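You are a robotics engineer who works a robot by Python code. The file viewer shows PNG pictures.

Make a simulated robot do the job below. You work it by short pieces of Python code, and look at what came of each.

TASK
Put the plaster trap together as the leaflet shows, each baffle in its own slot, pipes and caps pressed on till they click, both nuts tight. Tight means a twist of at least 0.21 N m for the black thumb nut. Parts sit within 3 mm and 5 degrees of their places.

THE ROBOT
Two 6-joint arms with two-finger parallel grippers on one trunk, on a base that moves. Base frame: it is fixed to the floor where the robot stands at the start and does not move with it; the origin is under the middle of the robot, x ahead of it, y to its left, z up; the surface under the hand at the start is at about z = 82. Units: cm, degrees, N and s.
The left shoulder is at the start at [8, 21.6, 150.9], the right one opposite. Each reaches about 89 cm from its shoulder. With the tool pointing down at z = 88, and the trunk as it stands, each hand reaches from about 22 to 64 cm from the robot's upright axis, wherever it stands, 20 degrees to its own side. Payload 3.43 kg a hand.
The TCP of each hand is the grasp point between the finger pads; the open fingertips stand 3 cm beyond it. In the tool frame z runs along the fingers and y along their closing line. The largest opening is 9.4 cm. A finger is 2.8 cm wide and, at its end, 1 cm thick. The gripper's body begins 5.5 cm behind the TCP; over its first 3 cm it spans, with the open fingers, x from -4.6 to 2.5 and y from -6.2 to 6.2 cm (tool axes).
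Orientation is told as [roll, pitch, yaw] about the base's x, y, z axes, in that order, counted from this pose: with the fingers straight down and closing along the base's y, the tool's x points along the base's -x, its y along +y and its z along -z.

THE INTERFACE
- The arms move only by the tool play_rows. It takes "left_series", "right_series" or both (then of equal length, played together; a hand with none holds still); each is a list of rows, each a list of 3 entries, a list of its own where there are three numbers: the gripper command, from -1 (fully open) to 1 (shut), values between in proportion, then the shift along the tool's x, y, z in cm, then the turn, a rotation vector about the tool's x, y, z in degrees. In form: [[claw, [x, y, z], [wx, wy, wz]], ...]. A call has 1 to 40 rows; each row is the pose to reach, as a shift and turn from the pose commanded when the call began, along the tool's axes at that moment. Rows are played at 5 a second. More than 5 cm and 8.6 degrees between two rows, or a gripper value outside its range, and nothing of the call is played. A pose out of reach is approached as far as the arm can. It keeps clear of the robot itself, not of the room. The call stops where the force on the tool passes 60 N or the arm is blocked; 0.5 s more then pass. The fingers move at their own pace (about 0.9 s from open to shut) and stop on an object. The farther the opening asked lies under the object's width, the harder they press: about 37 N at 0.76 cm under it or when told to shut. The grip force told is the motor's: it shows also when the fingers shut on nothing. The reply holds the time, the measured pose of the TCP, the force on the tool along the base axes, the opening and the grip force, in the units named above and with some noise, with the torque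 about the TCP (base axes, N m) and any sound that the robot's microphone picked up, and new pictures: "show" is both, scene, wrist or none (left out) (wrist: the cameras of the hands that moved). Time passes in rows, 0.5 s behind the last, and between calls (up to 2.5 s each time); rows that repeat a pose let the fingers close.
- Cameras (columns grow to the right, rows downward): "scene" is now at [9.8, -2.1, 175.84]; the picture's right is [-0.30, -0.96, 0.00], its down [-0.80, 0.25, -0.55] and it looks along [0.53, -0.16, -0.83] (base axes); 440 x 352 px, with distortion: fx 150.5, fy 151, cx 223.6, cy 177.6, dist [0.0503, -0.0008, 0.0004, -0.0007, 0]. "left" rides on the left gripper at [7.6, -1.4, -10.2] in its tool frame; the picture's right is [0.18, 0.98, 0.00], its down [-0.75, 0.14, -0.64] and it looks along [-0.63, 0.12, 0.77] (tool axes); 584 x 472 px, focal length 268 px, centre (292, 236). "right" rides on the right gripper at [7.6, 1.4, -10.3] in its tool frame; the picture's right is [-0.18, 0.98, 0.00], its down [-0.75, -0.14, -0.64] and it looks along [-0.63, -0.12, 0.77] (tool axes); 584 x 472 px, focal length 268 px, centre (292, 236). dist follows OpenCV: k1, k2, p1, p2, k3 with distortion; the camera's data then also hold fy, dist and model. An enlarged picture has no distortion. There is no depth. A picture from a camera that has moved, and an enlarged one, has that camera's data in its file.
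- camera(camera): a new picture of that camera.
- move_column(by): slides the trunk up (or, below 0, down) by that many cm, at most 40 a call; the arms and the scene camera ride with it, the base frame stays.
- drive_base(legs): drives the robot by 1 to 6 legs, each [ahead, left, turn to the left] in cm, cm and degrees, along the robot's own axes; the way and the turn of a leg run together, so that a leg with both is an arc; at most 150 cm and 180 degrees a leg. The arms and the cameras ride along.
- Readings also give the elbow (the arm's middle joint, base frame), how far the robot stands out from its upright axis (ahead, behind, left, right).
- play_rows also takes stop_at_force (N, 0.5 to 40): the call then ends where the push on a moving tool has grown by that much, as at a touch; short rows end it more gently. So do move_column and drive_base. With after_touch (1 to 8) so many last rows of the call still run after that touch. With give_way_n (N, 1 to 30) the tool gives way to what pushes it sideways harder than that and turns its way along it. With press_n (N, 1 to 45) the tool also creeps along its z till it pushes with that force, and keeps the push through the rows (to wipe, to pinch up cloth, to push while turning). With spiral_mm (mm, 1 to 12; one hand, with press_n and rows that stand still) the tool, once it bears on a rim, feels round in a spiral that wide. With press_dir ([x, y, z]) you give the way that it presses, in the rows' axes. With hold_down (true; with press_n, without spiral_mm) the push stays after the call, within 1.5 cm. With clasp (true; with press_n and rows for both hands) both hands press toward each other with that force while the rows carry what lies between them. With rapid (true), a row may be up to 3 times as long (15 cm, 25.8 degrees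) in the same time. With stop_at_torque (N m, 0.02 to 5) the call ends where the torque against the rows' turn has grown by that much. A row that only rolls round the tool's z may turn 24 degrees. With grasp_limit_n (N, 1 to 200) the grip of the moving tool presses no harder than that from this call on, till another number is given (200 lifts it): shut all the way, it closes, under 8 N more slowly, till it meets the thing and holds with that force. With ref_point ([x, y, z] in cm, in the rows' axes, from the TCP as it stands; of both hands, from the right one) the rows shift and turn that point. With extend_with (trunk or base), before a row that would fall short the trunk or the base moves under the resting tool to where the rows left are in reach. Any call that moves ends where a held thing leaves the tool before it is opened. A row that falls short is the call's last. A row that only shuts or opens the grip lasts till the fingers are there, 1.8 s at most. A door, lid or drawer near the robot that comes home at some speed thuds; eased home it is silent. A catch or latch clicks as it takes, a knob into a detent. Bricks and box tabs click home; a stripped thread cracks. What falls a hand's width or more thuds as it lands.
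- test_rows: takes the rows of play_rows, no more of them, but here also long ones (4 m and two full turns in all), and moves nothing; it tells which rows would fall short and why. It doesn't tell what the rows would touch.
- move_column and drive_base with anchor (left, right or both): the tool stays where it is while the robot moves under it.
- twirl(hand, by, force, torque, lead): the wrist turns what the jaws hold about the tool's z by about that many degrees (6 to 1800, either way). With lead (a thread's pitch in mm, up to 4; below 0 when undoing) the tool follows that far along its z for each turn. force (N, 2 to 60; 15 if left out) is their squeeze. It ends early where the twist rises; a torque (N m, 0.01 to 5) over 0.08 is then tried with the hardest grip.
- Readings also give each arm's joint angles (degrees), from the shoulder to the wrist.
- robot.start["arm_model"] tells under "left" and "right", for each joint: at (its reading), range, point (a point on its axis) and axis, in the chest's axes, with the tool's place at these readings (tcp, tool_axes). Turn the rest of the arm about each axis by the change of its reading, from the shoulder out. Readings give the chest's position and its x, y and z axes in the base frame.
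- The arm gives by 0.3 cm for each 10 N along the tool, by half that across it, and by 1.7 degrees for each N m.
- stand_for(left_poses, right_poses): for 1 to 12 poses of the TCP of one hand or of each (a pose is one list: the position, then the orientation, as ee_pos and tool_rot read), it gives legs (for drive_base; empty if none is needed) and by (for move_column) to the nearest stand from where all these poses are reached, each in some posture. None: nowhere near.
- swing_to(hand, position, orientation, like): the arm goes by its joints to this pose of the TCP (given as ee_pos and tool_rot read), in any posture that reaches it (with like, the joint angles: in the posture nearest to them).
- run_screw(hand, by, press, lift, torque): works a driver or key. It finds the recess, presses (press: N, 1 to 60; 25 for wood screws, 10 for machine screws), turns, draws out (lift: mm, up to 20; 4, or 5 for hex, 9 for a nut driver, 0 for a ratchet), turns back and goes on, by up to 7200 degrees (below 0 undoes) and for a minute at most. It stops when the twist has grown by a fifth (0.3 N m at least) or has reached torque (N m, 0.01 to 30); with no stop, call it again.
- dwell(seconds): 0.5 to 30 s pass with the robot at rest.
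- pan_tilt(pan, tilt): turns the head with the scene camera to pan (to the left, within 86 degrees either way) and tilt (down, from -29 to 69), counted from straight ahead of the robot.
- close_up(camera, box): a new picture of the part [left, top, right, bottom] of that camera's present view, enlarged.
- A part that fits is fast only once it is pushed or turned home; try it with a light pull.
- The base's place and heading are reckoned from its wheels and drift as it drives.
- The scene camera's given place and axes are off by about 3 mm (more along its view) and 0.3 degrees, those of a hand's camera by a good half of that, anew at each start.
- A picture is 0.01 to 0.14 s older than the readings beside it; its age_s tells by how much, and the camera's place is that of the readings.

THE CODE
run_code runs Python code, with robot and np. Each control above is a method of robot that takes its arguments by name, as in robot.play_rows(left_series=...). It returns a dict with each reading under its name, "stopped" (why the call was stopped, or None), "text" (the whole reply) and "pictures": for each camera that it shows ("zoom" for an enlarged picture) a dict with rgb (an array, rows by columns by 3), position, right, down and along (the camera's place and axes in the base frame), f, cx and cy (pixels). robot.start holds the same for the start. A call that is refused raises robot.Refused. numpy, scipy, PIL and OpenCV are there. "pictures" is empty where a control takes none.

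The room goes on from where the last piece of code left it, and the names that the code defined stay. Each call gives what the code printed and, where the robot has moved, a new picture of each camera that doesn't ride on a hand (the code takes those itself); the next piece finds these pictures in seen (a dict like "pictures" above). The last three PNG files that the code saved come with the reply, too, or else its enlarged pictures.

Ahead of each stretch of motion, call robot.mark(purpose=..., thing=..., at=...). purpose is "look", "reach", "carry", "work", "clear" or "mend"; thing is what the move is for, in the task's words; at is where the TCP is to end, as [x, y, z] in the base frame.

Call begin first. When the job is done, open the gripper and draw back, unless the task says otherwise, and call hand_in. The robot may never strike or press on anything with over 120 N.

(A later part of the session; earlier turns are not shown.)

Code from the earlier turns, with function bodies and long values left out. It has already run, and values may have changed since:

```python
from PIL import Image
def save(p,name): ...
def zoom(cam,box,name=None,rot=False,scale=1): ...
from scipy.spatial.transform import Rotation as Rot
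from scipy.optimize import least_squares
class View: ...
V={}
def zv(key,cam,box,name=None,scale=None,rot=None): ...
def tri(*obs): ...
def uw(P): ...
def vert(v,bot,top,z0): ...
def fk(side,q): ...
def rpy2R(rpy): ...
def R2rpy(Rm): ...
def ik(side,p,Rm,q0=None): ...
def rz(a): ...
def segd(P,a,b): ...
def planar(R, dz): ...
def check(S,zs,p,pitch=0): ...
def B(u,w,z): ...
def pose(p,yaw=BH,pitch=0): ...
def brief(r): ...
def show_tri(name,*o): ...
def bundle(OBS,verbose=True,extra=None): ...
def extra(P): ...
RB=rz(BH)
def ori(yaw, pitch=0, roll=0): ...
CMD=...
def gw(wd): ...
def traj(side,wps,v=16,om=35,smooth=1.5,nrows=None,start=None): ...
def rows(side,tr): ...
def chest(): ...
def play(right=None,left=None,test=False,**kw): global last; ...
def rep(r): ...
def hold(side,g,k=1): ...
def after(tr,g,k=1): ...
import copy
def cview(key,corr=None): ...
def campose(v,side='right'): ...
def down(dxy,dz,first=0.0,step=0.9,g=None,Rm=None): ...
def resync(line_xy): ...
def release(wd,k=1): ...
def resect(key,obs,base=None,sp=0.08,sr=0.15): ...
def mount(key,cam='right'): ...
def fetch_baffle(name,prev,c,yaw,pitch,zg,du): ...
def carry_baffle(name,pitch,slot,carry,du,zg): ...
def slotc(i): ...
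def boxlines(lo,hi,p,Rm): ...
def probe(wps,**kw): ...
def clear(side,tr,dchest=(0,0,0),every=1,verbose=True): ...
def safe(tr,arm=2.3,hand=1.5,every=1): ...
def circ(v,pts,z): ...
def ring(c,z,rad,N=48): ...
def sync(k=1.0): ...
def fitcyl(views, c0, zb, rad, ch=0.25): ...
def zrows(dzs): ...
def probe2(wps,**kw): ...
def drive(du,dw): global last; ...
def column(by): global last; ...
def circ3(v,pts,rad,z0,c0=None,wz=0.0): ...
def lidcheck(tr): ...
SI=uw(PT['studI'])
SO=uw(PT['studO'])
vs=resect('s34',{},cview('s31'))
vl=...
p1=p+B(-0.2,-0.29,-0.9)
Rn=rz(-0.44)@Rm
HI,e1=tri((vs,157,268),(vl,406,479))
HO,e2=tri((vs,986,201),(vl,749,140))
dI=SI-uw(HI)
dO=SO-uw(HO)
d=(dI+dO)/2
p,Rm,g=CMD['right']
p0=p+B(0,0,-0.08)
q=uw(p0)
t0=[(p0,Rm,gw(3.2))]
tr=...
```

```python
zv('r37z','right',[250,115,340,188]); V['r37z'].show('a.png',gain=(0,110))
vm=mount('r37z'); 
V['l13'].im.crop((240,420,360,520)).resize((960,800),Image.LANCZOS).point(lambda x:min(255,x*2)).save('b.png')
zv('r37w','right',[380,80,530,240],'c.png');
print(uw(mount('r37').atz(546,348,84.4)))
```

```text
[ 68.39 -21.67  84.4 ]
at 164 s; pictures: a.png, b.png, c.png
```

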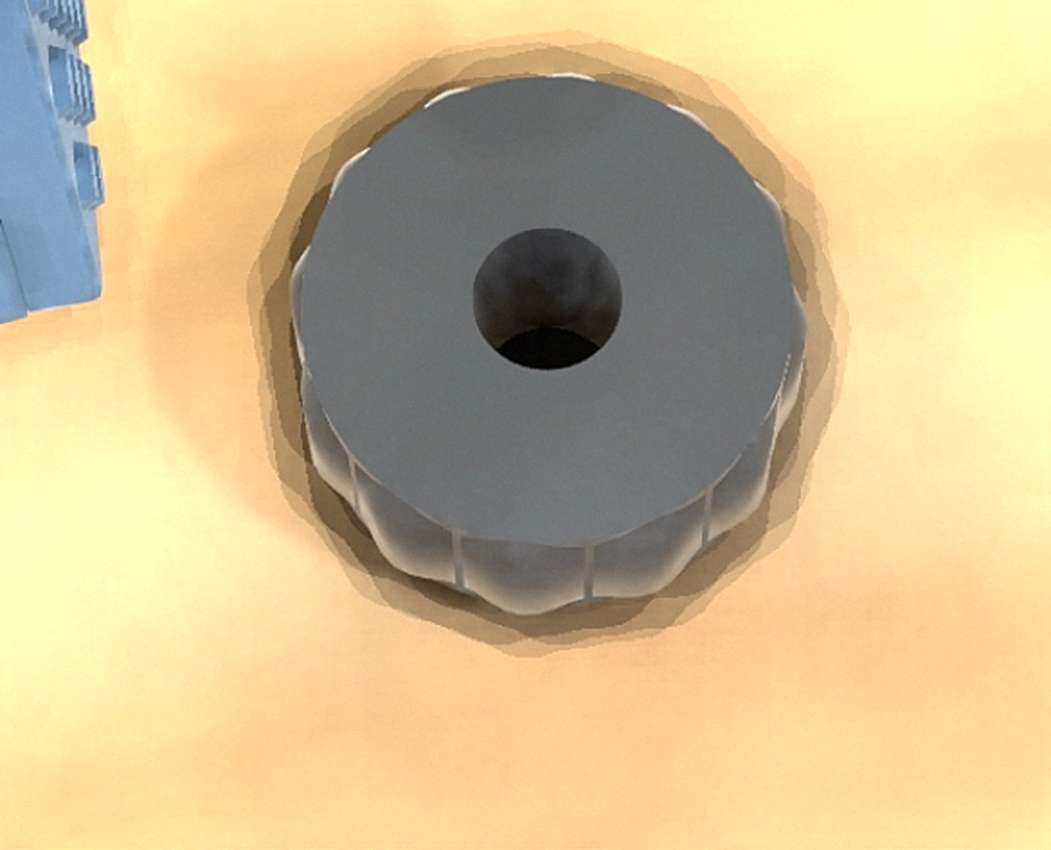

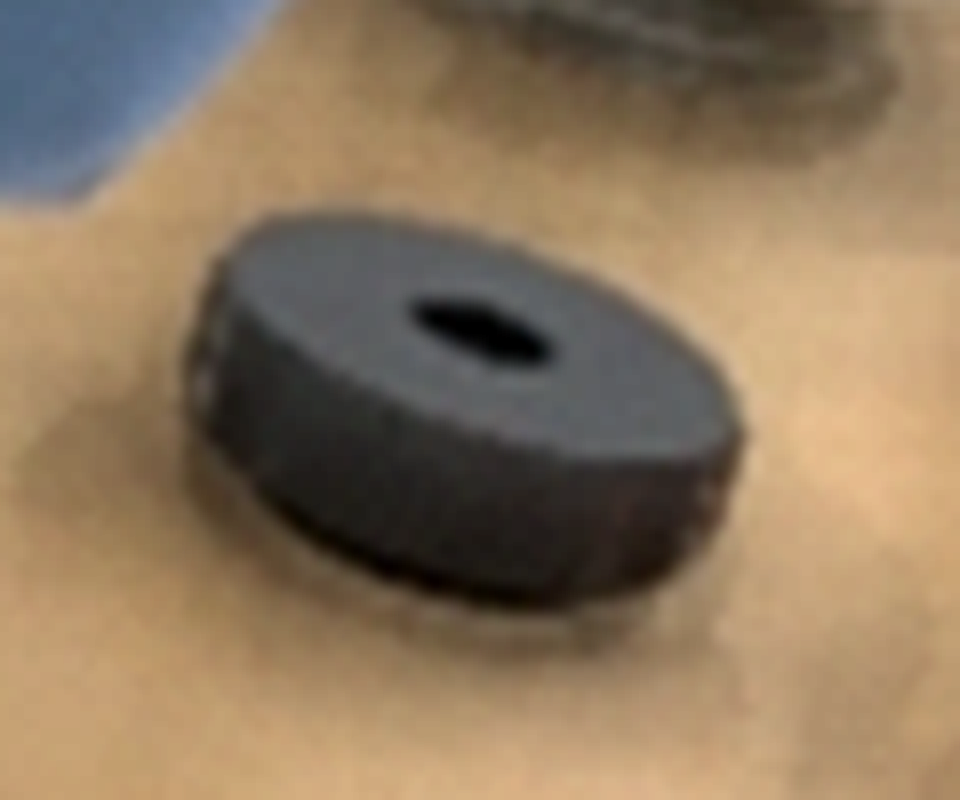

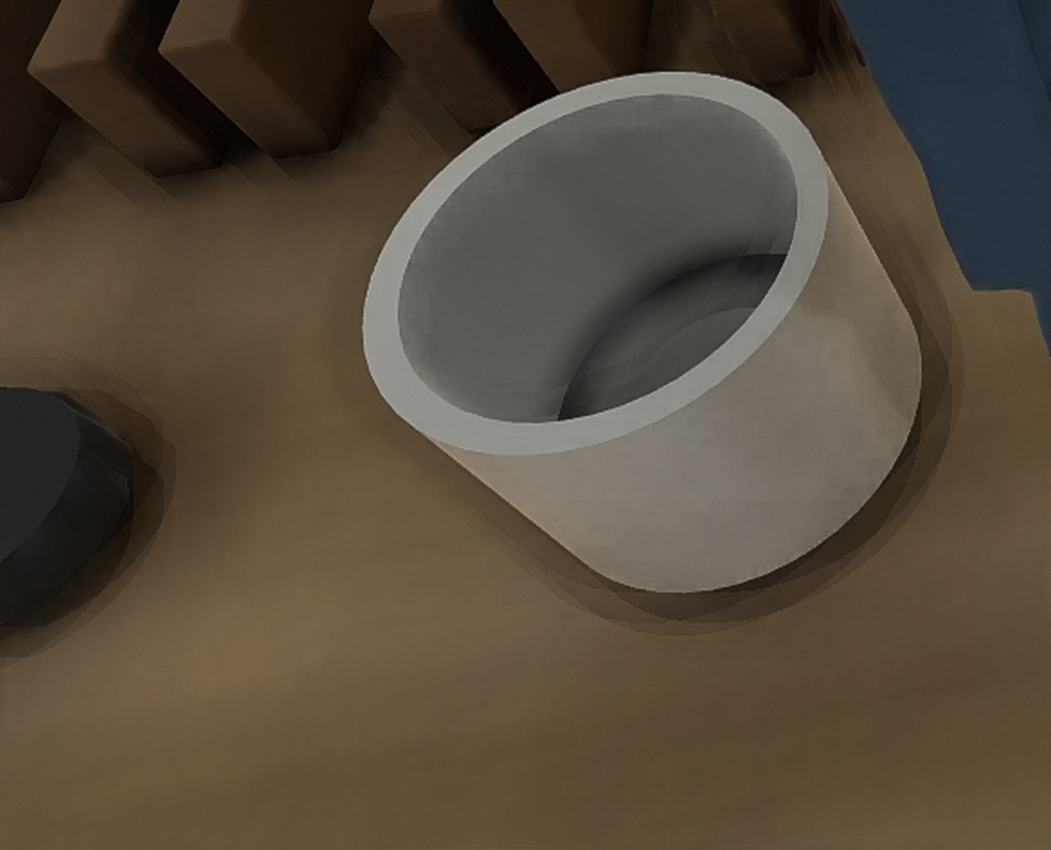

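```python
vm=mount('r37z'); cc,rad,e=circ(vm,[(473,298),(622,298),(548,228),(548,369),(495,248),(601,248),(495,348),(601,349)],84.4); print(cc,rad,e)
print(circ(vm,[(301,300),(792,300),(548,77),(548,545),(370,148),(722,140),(353,460),(710,488)],84.4))
sync()
g0=B(cc[0]-0.08,cc[1]+0.08,86.35)
tr=traj('right',[(g0,None,gw(4.0))],v=7); safe(tr)
r=play(right=tr)
def hole(key,z,box=(250,125,340,198),name=None,thr=None):
    v=zv(key,'right',box); a=np.asarray(v.im).astype(float).mean(2)
    if name: v.show(name,gain=(0,130))
    return v
v=hole('r38',84.4,name='a.png')
```

```text
[ 68.39 -21.69] 0.4363447072197306 0.004278121421884051
(array([ 68.38, -21.68]), np.float64(1.4430758681569562), np.float64(0.018710298180462104))
right rows 6 ik err 0.00 arm clear 10.0 (row 5) hand clear 22.6 ext 60.7 wrist -89 roll -49..-49
right at [ 68.2  -21.53  86.19] off [-0.11  0.07 -0.16] rot off [ 0.1   0.3  -0.02]
t 166.1 stop None F(u,w,z) [ 0.07 -0.29  0.7 ] T [-0.01 -0.02 -0.05] grip 3.98 0.1 q [62.0, 12.5, 0.0, 67.2, -0.2, -80.0, -48.7] chest z 150.56
  > right joints allow a turn about the tool's z of: [220.0, -120.0]
at 166 s; pictures: scene, a.png
```

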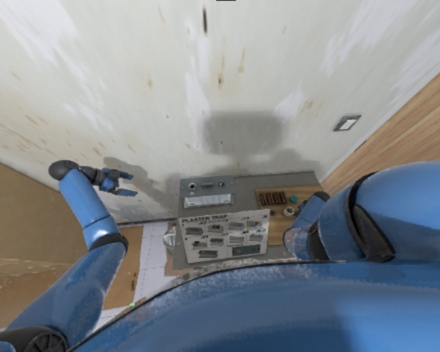

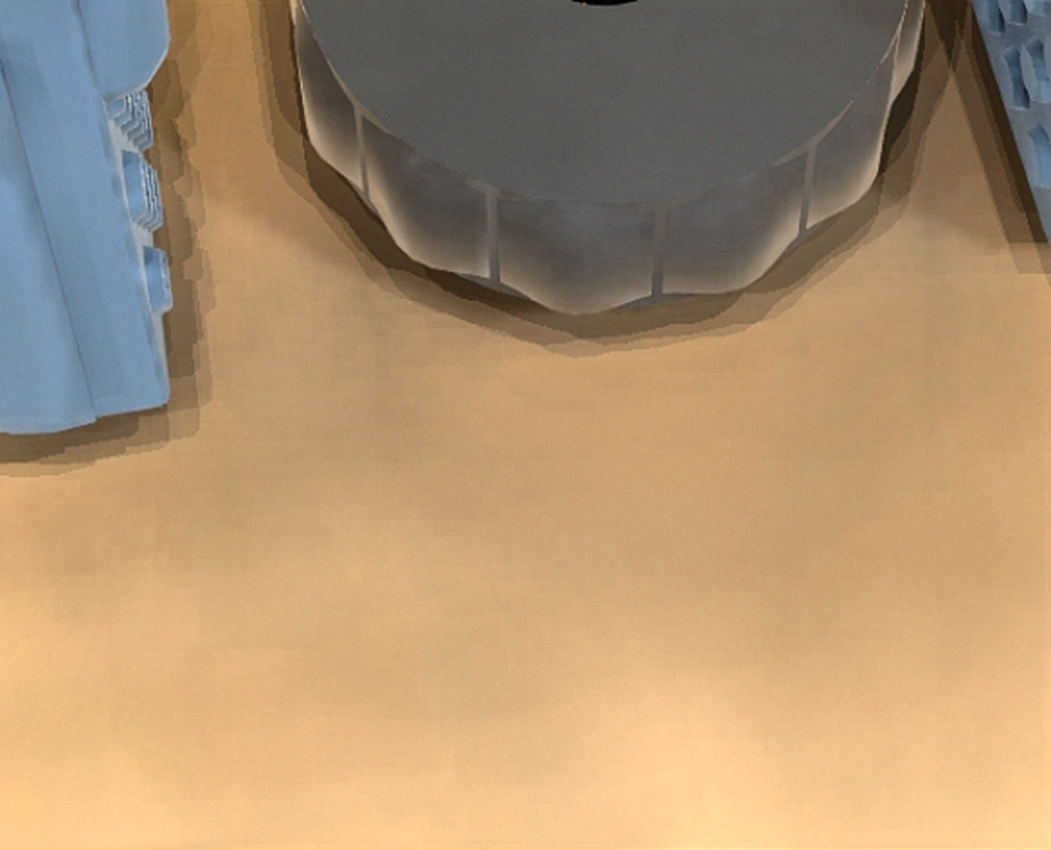

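```python
def toolview(key):
    v=copy.copy(V[key]); h=np.array([-7.62,-1.41,0]); h/=np.linalg.norm(h); ti=np.radians(39.87)
    a=h*np.sin(ti)+np.array([0,0,np.cos(ti)]); r_=np.array([h[1],-h[0],0]); d=np.cross(a,r_)
    v.pos=np.array([7.62,1.41,-10.28]); v.a=a; v.r=-r_; v.d=-d
    V['_t']=v; return mount('_t')
def tcirc(v,pts,rad,z0,wz=0.0):
    def f(x):
        return np.r_[[np.linalg.norm(v.atz(u,w,x[2])[:2]-x[:2])-rad for u,w in pts],(x[2]-z0)*wz]
    s=least_squares(f,[0,0,z0]); return s.x,np.abs(s.fun).max()
v=zv('r38','right',[225,130,365,243]); v.show('a.png',gain=(0,130))
vt=toolview('r37'); print([vt.atz(*p,3.0) for p in ((428,346),(699,299),(657,176))])
vt=toolview('r13'); print([vt.atz(*p,3.0) for p in ((417,350),(706,296),(666,180))])
```

```text
[array([1.24, 2.35, 3.  ]), array([ 1.24, -2.5 ,  3.  ]), array([-1.53, -2.49,  3.  ])]
[array([1.28, 2.54, 3.  ]), array([ 1.21, -2.65,  3.  ]), array([-1.4 , -2.64,  3.  ])]
at 166 s; pictures: a.png
```

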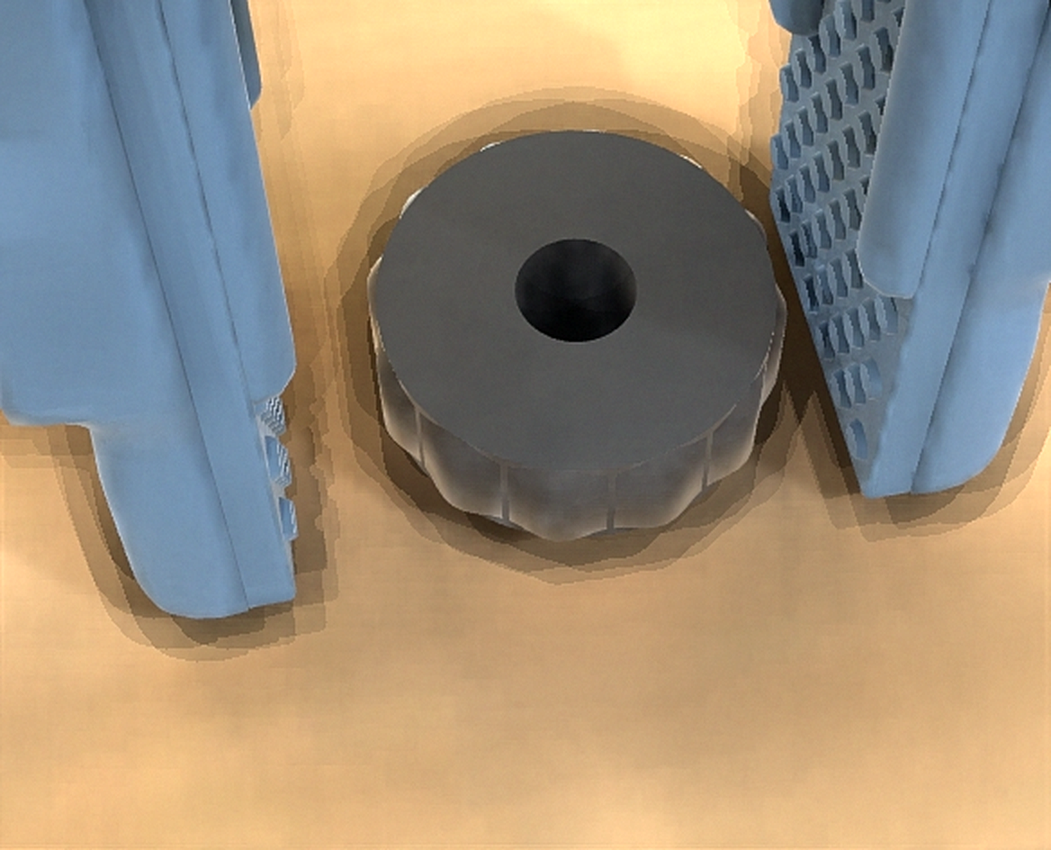

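```python
vt=toolview('r38')
x,e=tcirc(vt,[(378,298),(777,295),(578,131),(575,471),(420,187),(733,195),(416,405),(711,430),(490,147),(680,157),(502,460),(612,472)],1.443,1.8); print(x,e)
print(vt.atz(576,290,x[2]),[vt.atz(*p,3.0) for p in ((294,598),(867,497),(770,205))])
p,Rm,g=CMD['right']; dx=np.array([x[0]+0.05,x[1]+0.05,0]); p1=p+Rm@dx+[0,0,0.08]; print(uw(Rm@dx))
r=play(right=[(p1,Rm,g),(p1,Rm,1.0),(p1,Rm,1.0)],grasp_limit_n=7)
v=zv('r39','right',[225,130,365,243]); v.show('a.png',gain=(0,130))
```

```text
[-0.06 -0.24  1.7 ] 0.03056513359333146
[-0.07 -0.24  1.7 ] [array([1.28, 2.05, 3.  ]), array([ 1.26, -2.17,  3.  ]), array([-1.42, -2.14,  3.  ])]
[ 0.01 -0.19  0.  ]
right at [ 68.26 -21.64  86.21] off [-0.07  0.15 -0.22] rot off [0.1  0.3  0.08]
t 168.5 stop None F(u,w,z) [-0.39  0.32  1.2 ] T [-0.01  0.02 -0.02] grip 2.85 8.0 q [62.2, 12.8, 0.0, 67.0, -0.2, -80.1, -48.9] chest z 150.56
  > left_mean force: [-0.18, 0.2, 0.05]
  > right_mean force: [-0.32, -0.08, 0.82]
  > right joints allow a turn about the tool's z of: [220.0, -120.0]
at 169 s; pictures: scene, a.png
```

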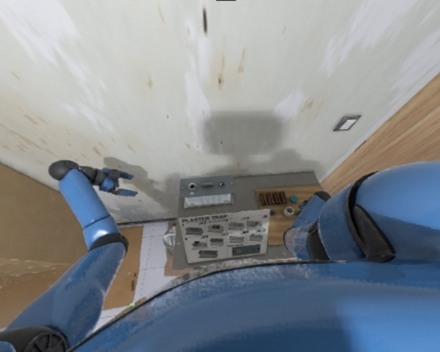

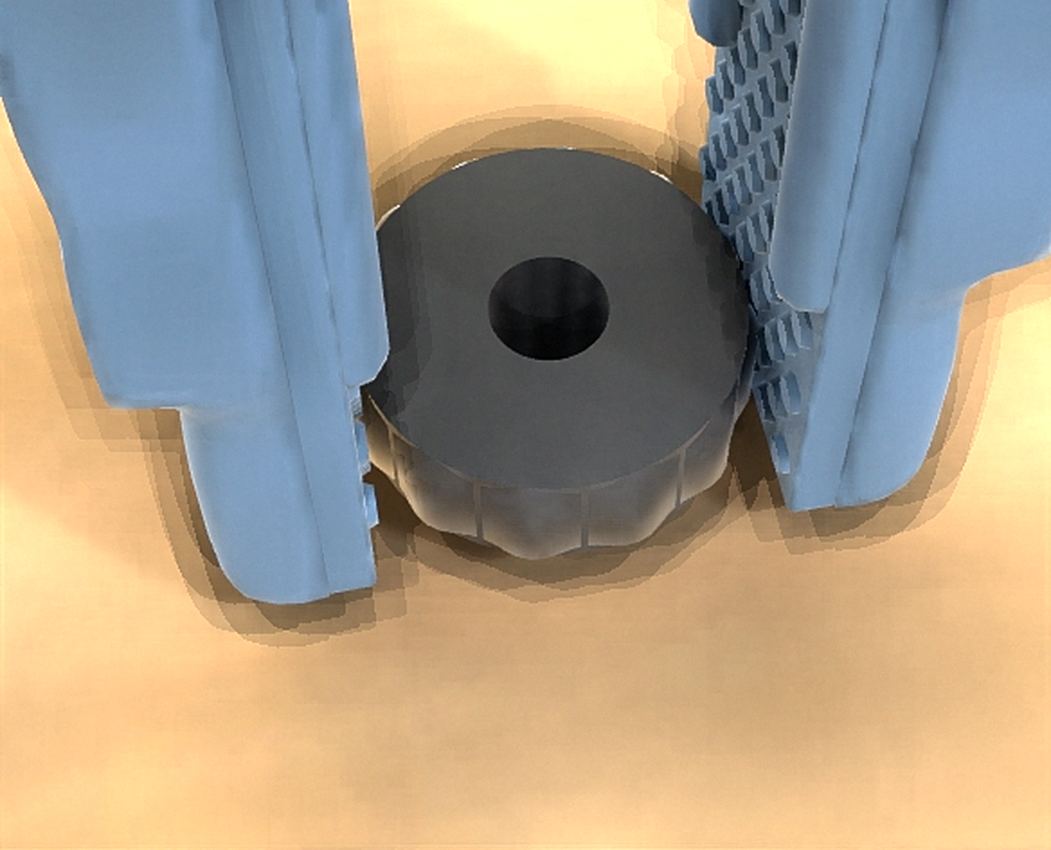

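```python
vt=toolview('r39'); NUT=vt.atz(549,308,1.75); print(NUT)
sync(0.5); q=uw(CMD['right'][0])
tgt=B(85.65,50.4,103.4)
tr=traj('right',[(B(q[0],q[1],91),),(B(74,-20,97),ori(8)),(B(84,-10,103),ori(30)),(B(88,8,105.3),ori(55)),(B(87.5,30,105),ori(85)),(B(86,45,104),ori(100)),(tgt,)],v=19,om=40,smooth=1.5)
safe(tr)
robot.mark(purpose='carry',thing='thumb nut',at=B(85.65,50.4,100).tolist())
r=play(right=tr); assert r['right_gripper_width']>2.6
zv('r40','right',[225,60,365,173],'a.png')
r=column(-2.5)
zv('r41','right',[225,85,365,198],'b.png'); zv('l41','left',[220,150,310,223],'c.png');
```

```text
[ 0.01 -0.03  1.75]
right rows 26 ik err 0.00 arm clear 3.3 (row 14) hand clear 15.9 ext 66.1 wrist -111 roll -62..-49
right at [ 85.68  50.51 103.28] off [ 0.03  0.11 -0.12] rot off [-0.05  0.3   0.28]
t 174.2 stop None F(u,w,z) [-0.1  -0.02 -0.2 ] T [ 0.    0.   -0.02] grip 2.85 7.6 q [-28.5, 46.7, 0.0, 41.7, 0.1, -88.6, -58.4] chest z 150.56
  > right joints allow a turn about the tool's z of: [230.0, -110.0]
right [ 85.82  50.42 100.87] off [ 0.17  0.02 -0.03]
left [ 78.9   71.22 110.93] off [-0.07 -0.07  0.05]
t 175.2 stop None F(u,w,z) [ 0.22  0.36 -0.5 ] T [0. 0. 0.] grip 2.85 7.7 q [-28.5, 46.8, 0.0, 41.4, 0.1, -88.4, -58.4] chest z 148.19
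at 175 s; pictures: scene, a.png, b.png, c.png
```

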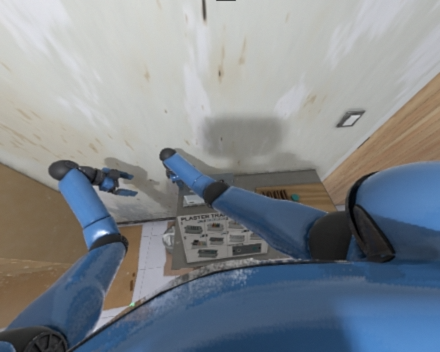

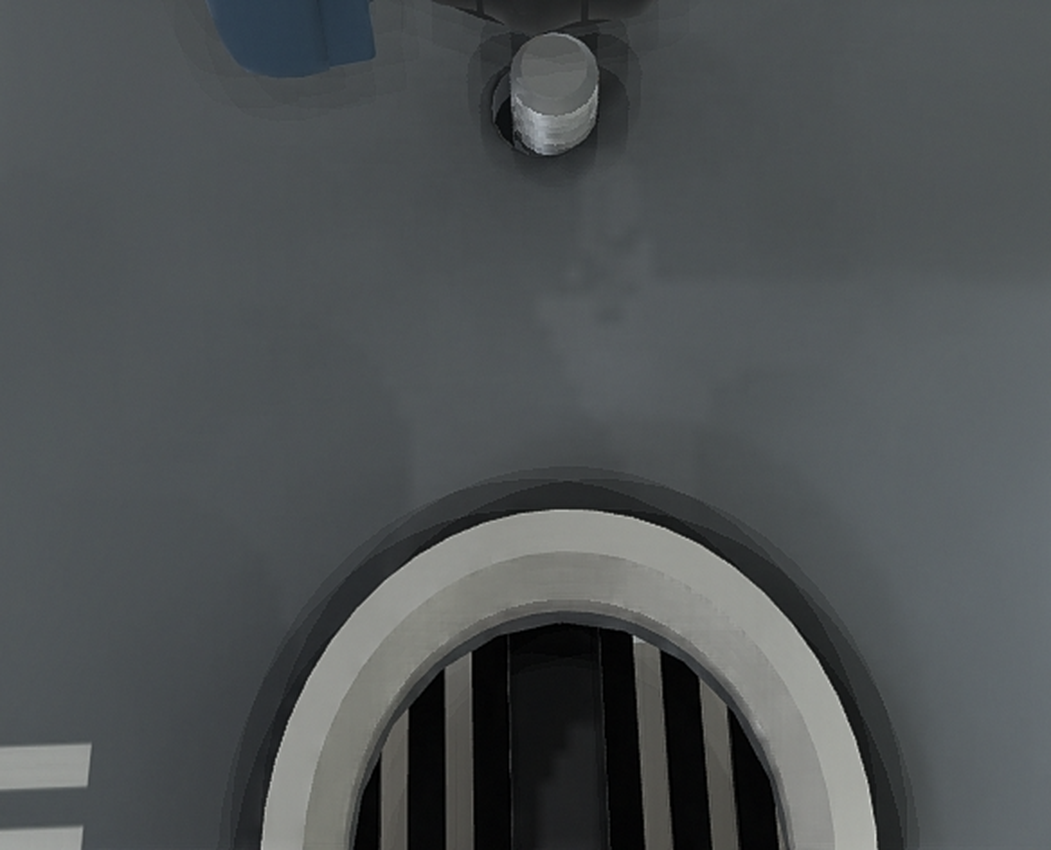

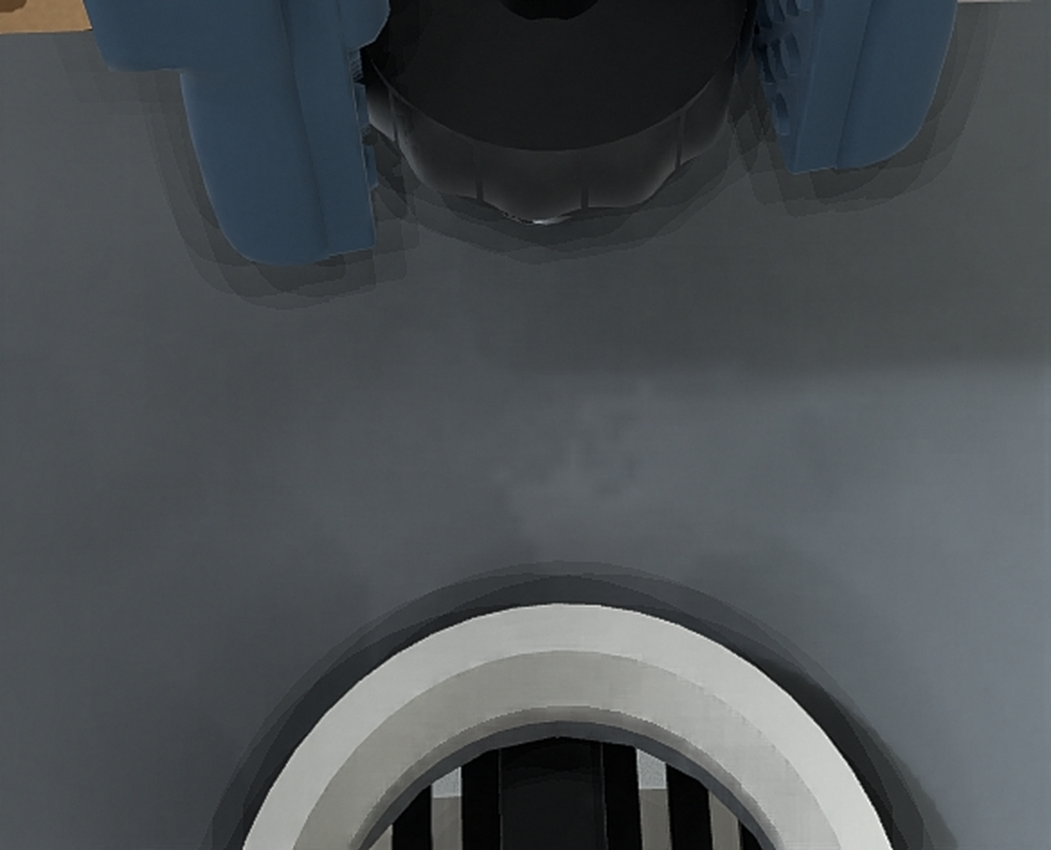

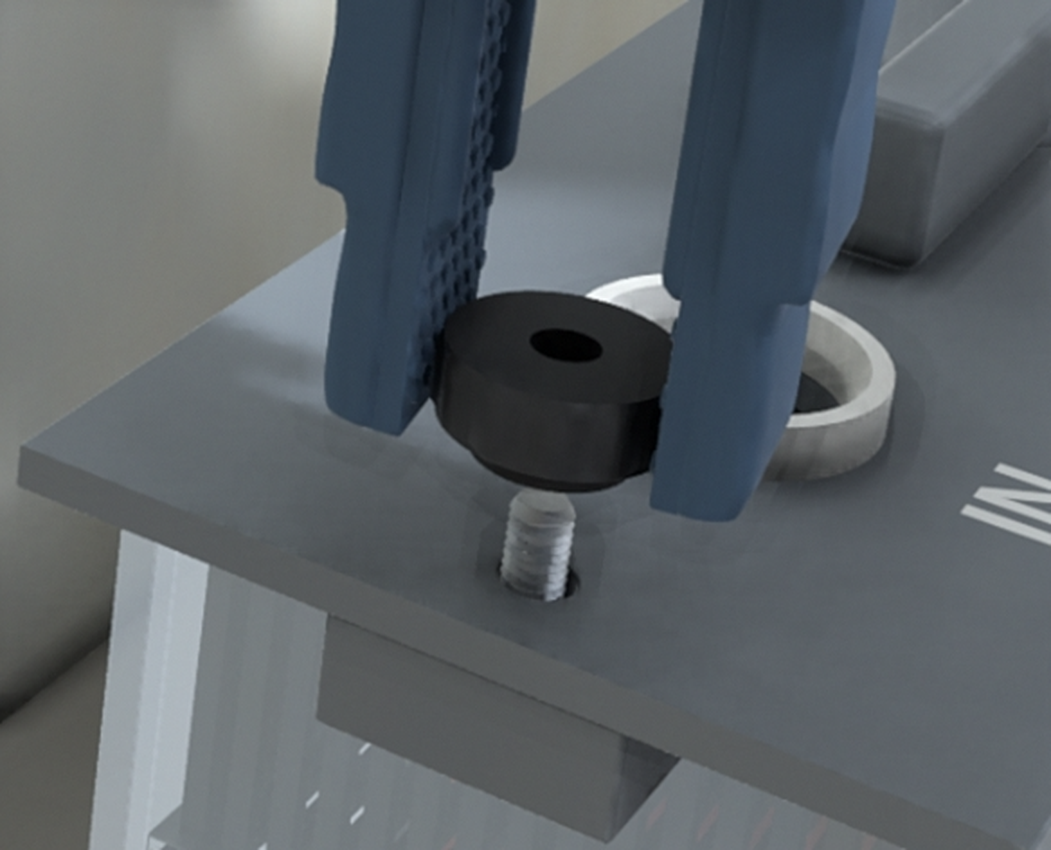

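```python
vt=toolview('r40'); Rm=CMD['right'][1]
for z in (6.4,6.5,6.6): print(z,vt.atz(555,63,z), uw(Rm@(vt.atz(555,63,z)-NUT)))
print('ring',tcirc(vt,[(262,845),(290,700),(380,585),(480,523),(570,509),(680,535),(790,620),(855,730),(878,845)],2.45,6.7))
print('ring after',tcirc(toolview('r41'),[(243,848),(320,728),(430,641),(565,603),(700,637),(810,725),(892,848)],2.45,4.3))
vl=resect('l41',{'studI':(544,503),'blkI_N':(620,742)},mount('l41','left'),sp=0.2)
nb=uw(vl.atz(566,344,99.1)); print('nut by left',nb,'stud',uw(vl.atz(544,503,96.8)))
d=RB.T@vl.ray(566,344); nn=np.array([-d[1],d[0]])/np.hypot(d[0],d[1]); print('sideways axis',nn,'offset',(uw(vl.atz(544,503,96.8))[:2]-nb[:2])@nn)
```

```text
6.4 [-0.01 -0.08  6.4 ] [ 0.05  0.03 -4.65]
6.5 [-0.06 -0.09  6.5 ] [ 0.05  0.08 -4.75]
6.6 [-0.1 -0.1  6.6] [ 0.05  0.13 -4.85]
ring (array([  5.3 ,   0.87, -10.41]), np.float64(3.374633905650626e-12))
ring after (array([  5.29,   0.95, -10.41]), np.float64(8.881784197001252e-16))
l41 resect [ 0.07 -0.12 -0.16  0.05  0.08  0.09] max px 2.5
nut by left [85.65 50.83 99.1 ] stud [85.77 50.5  96.8 ]
sideways axis [0.92 0.39] offset -0.018924664933426837
at 175 s; pictures: none, as the robot has not moved
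```

```python
tr=down((0.0,0.05),1.5,first=0.15,step=0.15); safe(tr)
r=play(right=tr,stop_at_force=3)
zv('r42','right',[225,130,365,243]).show('a.png',gain=(0,130)); zv('l42','left',[220,150,310,223],'b.png');
```

```text
right rows 11 ik err 0.00 arm clear 9.4 (row 0) hand clear 17.8 ext 66.8 wrist -88 roll -58..-58
right at [85.76 50.41 99.68] off [ 0.11 -0.04  0.28] rot off [-0.04  0.2   0.28]
t 177.6 stop stopped in row 10 (right hand): the force on the tool changed by as much as was asked; the commanded pose now lies on the row's line, as far along as the tool got F(u,w,z) [-0.07 -0.53  0.4 ] T [-0.03  0.    0.  ] grip 2.85 7.9 q [-28.4, 47.4, 0.0, 38.2, 0.1, -85.7, -58.5] chest z 148.18
  > right joints allow a turn about the tool's z of: [230.0, -110.0]
  > stopped in row 10 (right hand): the force on the tool changed by as much as was asked; the commanded pose now lies on the row's line, as far along as the tool got
at 178 s; pictures: scene, a.png, b.png
```

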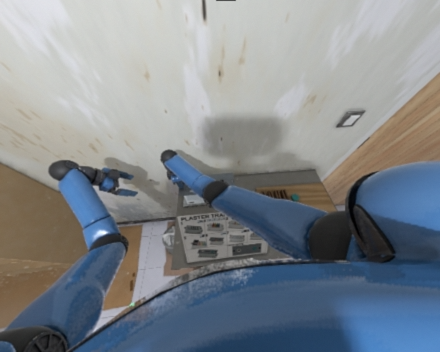

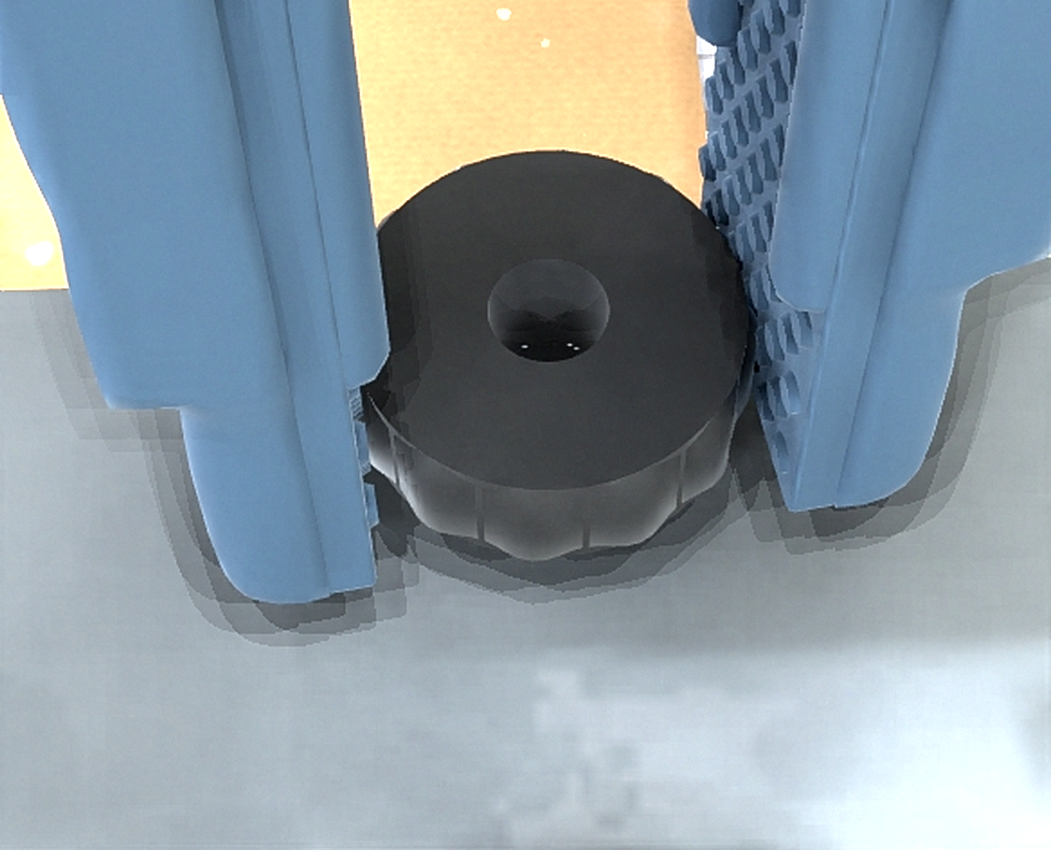

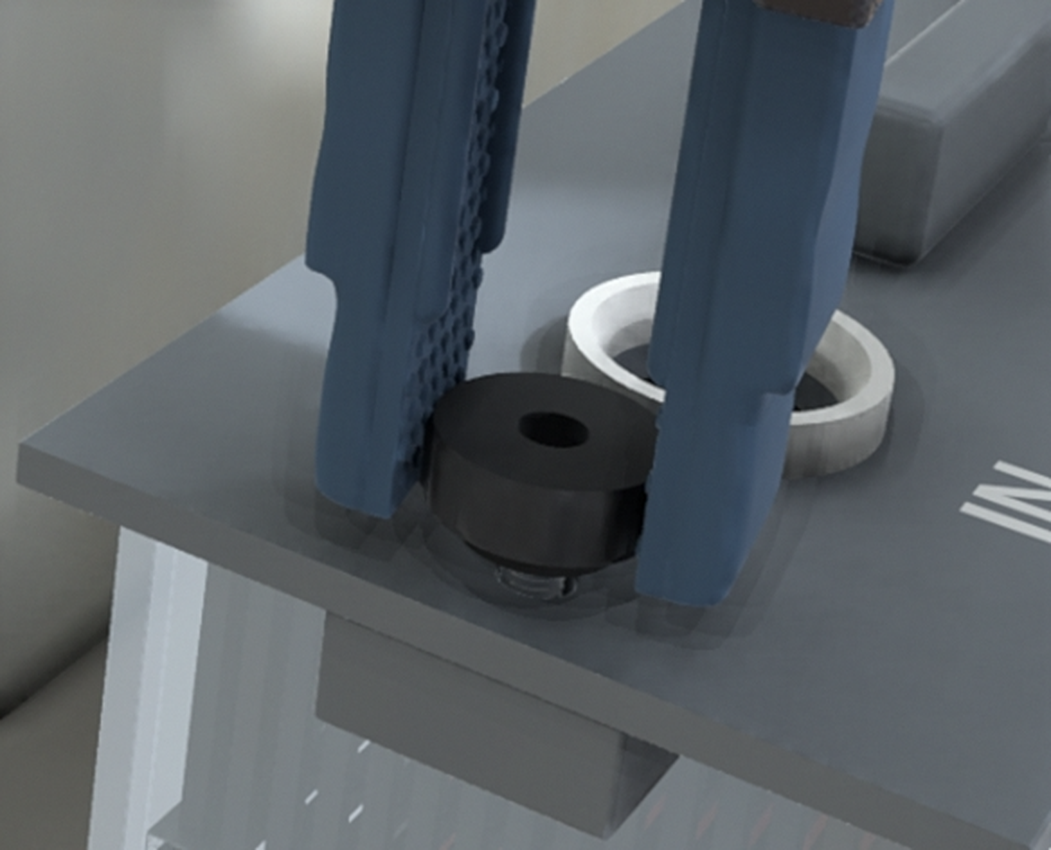

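```python
resync(uw(tr[-1][0])[:2])
print('ring edge from axis',toolview('r40').atz(570,509,6.7))
def spin(deg,step=18,dz=0):
    p,Rm,g=CMD['right']; N=int(np.ceil(abs(deg)/step)); angs=np.linspace(0,deg,N+1)[1:]
    return [[float(g),[0,0,float(dz*a/deg)],[0,0,float(a)]] for a in angs],Rm@Rot.from_rotvec([0,0,np.radians(deg)]).as_matrix()
robot.mark(purpose='work',thing='thumb nut',at=CMD['right'][0].tolist())
rw,Rn=spin(175)
print(robot.test_rows(right_series=rw)['text'])
r=robot.play_rows(right_series=rw,press_n=3,grasp_limit_n=12); last=r; rep(r)
print(uw(np.array(r['right_ee_pos'])),r['right_tool_rot']); CMD['right'][1]=Rn; CMD['right'][0][2]=r['right_ee_pos'][2]
zv('r43','right',[225,130,365,243]).show('a.png',gain=(0,130)); zv('l43','left',[220,150,310,223],'b.png');
```

```text
ring edge from axis [3.56 0.47 6.7 ]
every row is in reach
t 180.1 stop None F(u,w,z) [-0.61 -0.87  2.8 ] T [-0.03 -0.02  0.05] grip 2.84 9.4 q [-28.4, 47.5, 0.0, 37.7, 0.3, -85.3, 116.8] chest z 148.18
  > right joints allow a turn about the tool's z of: [50.0, -280.0]
[85.8  50.37 99.53] [-0.2, 0.2, -88.9]
at 180 s; pictures: scene, a.png, b.png
```

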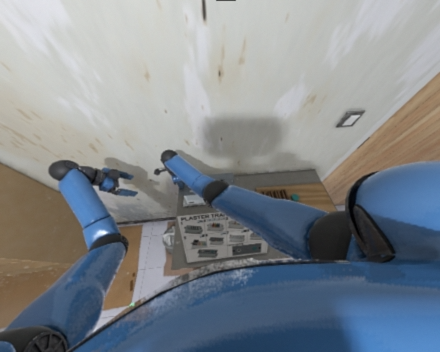

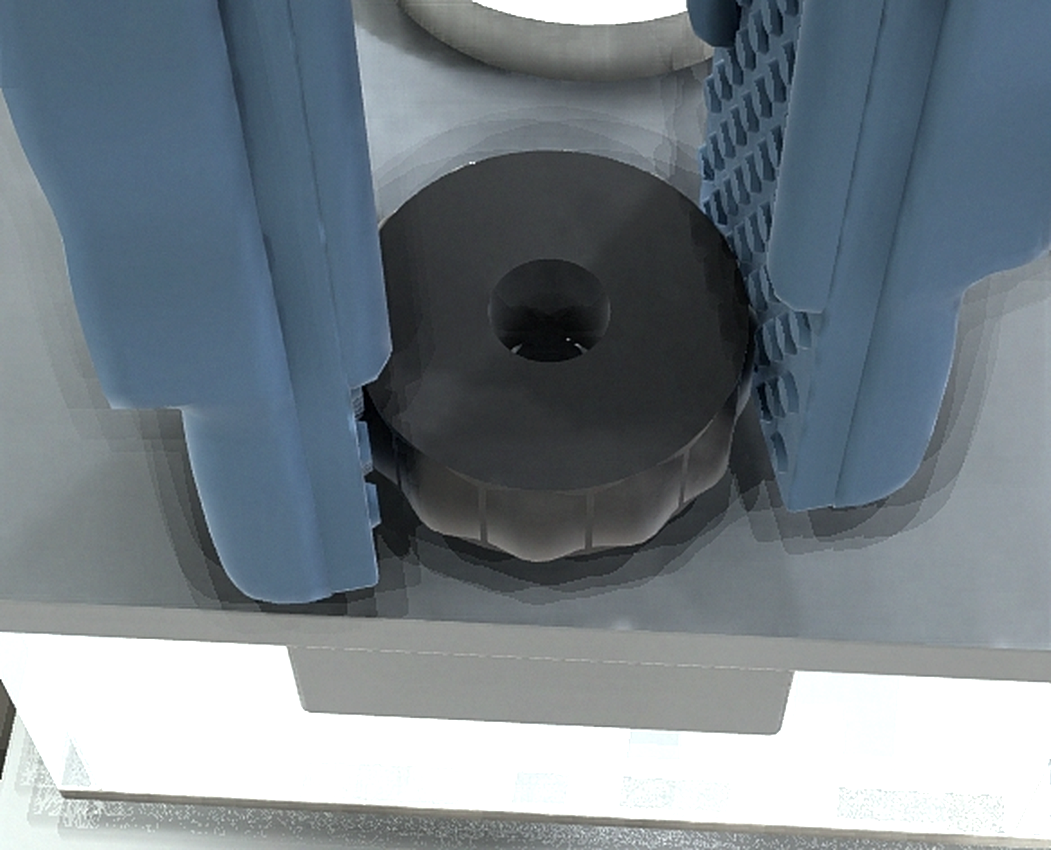

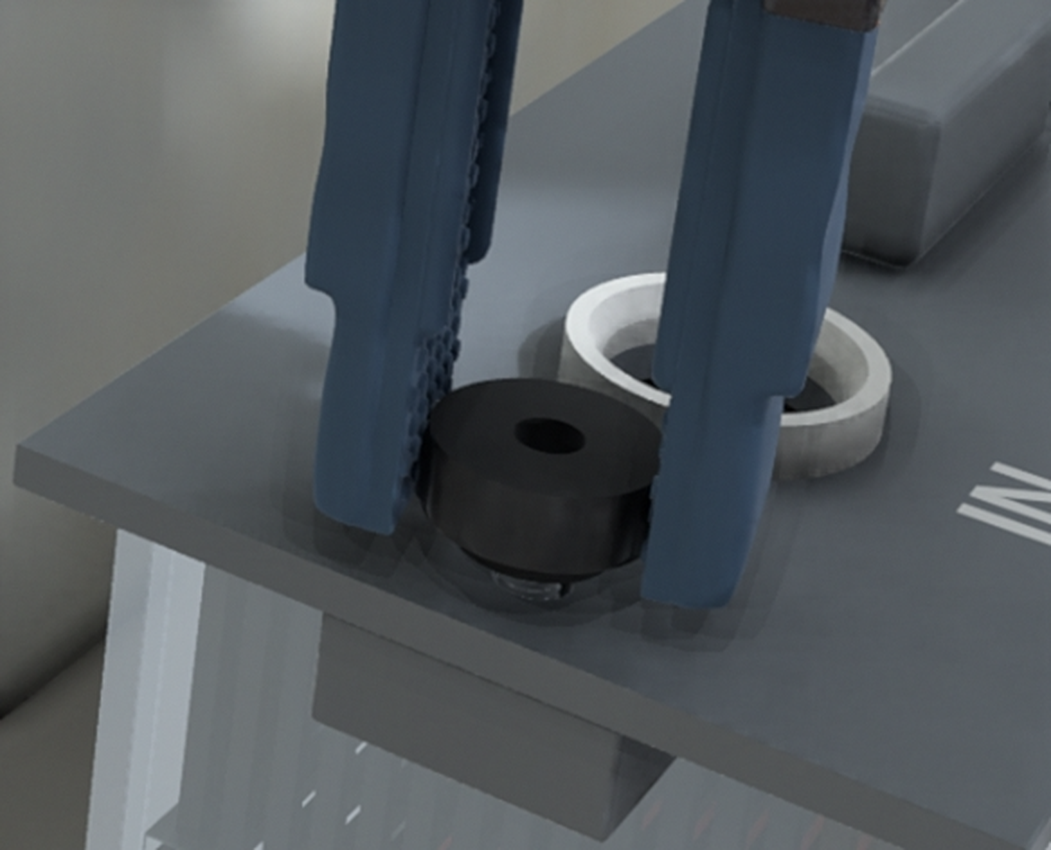

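```python
r=robot.twirl(hand='right',by=1800,force=12,torque=0.33,lead=1.0); last=r; rep(r); print(uw(np.array(r['right_ee_pos'])),r['right_tool_rot'])
zv('r44','right',[225,130,365,243]).show('a.png',gain=(0,160)); zv('l44','left',[220,150,310,223],'b.png');
```

```text
t 238.2 stop None F(u,w,z) [-0.19 -0.05  0.5 ] T [ 0.01 -0.01  0.04] grip 4.42 0.0 q [-28.5, 46.9, 0.0, 38.3, 0.1, -85.0, 147.3] chest z 148.18
  > left_mean force: [0.01, 0.15, 0.06]
  > right_mean force: [0.12, 0.45, -0.37]
  > fingers rolled: 930.0
  > strokes: 6
[85.82 50.35 99.23] [0.0, 0.1, -119.6]
at 238 s; pictures: scene, a.png, b.png
```

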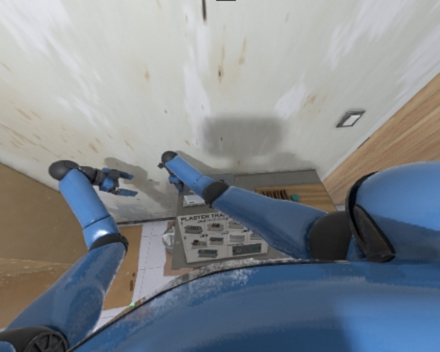

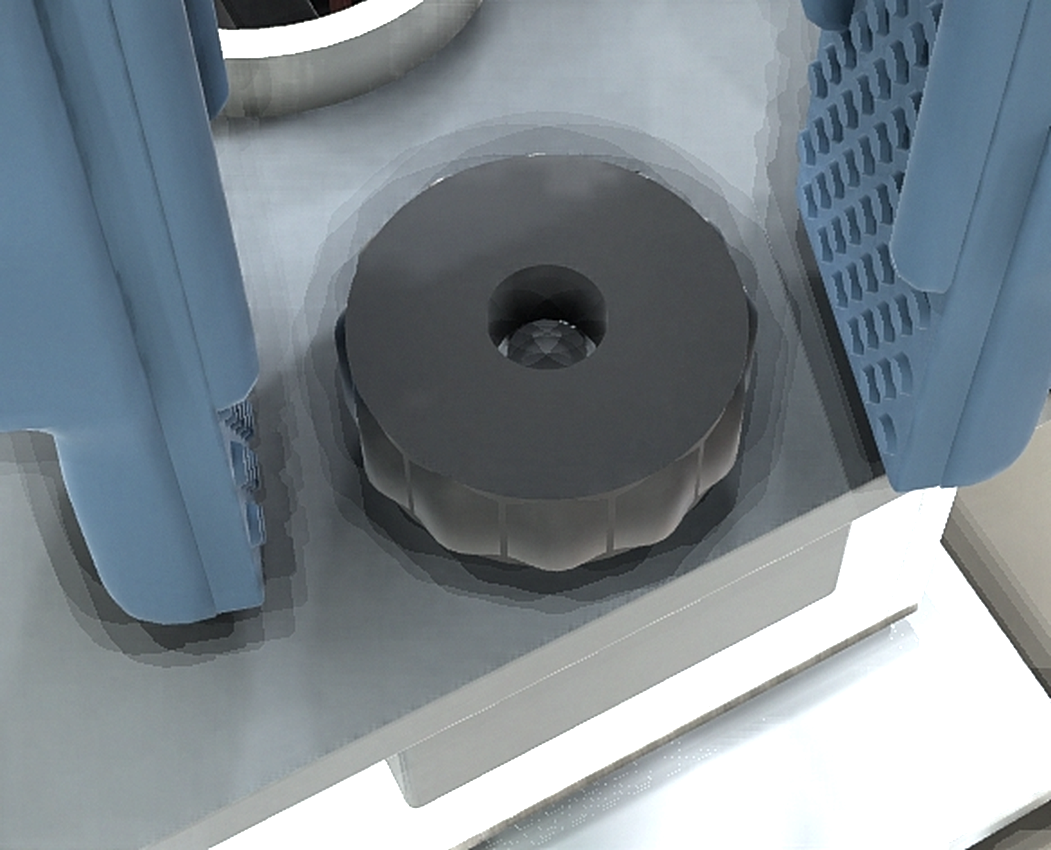

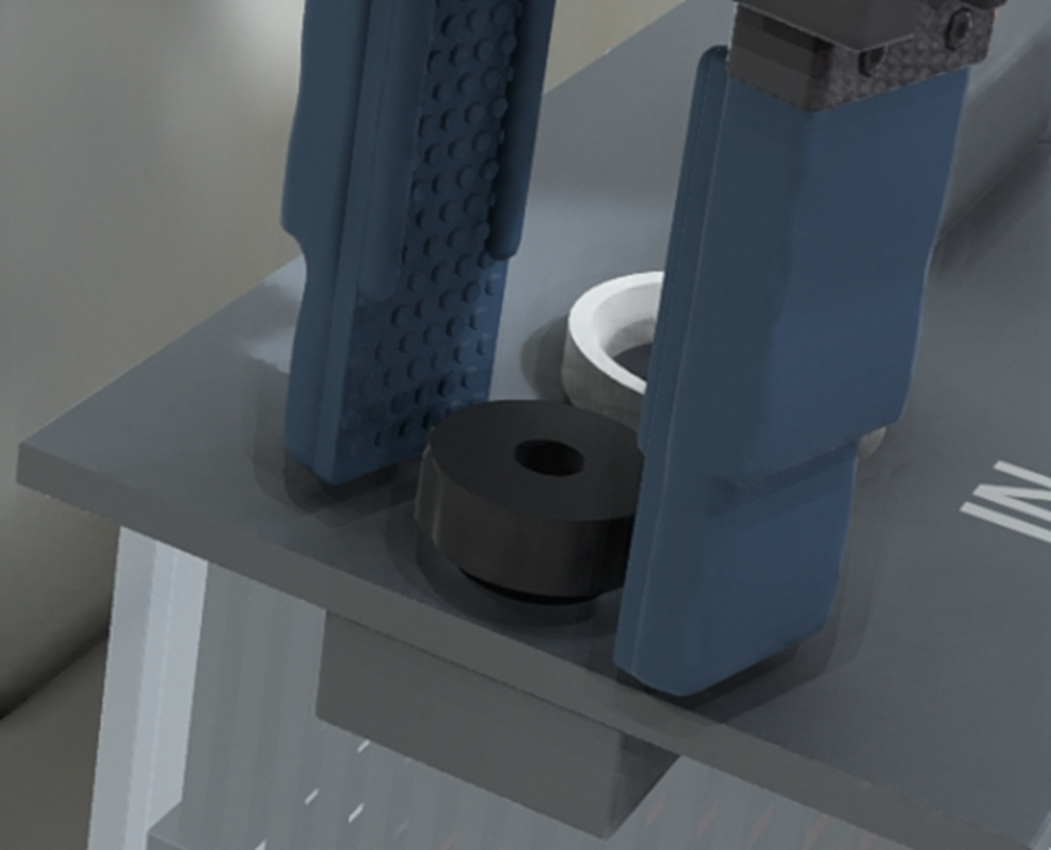

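```python
r=robot.twirl(hand='right',by=1080,force=12,torque=0.33,lead=0.6); last=r; rep(r); print(uw(np.array(r['right_ee_pos'])),r['right_tool_rot'])
zv('r45','right',[225,130,365,243]).show('a.png',gain=(0,160)); zv('l45','left',[220,150,310,223],'b.png');
```

```text
t 301.4 stop the twist at the wrist rose to the torque asked for F(u,w,z) [ 0.1   0.02 -0.3 ] T [-0.01  0.01 -0.02] grip 4.28 0.1 q [-28.5, 47.8, 0.0, 36.4, 0.1, -84.6, -13.8] chest z 148.18
  > left_mean force: [0.14, -0.09, -0.11]
  > right_mean force: [-0.15, 0.05, 0.03]
  > fingers rolled: 544.0
  > strokes: 7
  > stopped: the twist at the wrist rose to the torque asked for
[85.86 50.41 99.19] [0.2, 0.3, 41.8]
at 301 s; pictures: scene, a.png, b.png
```

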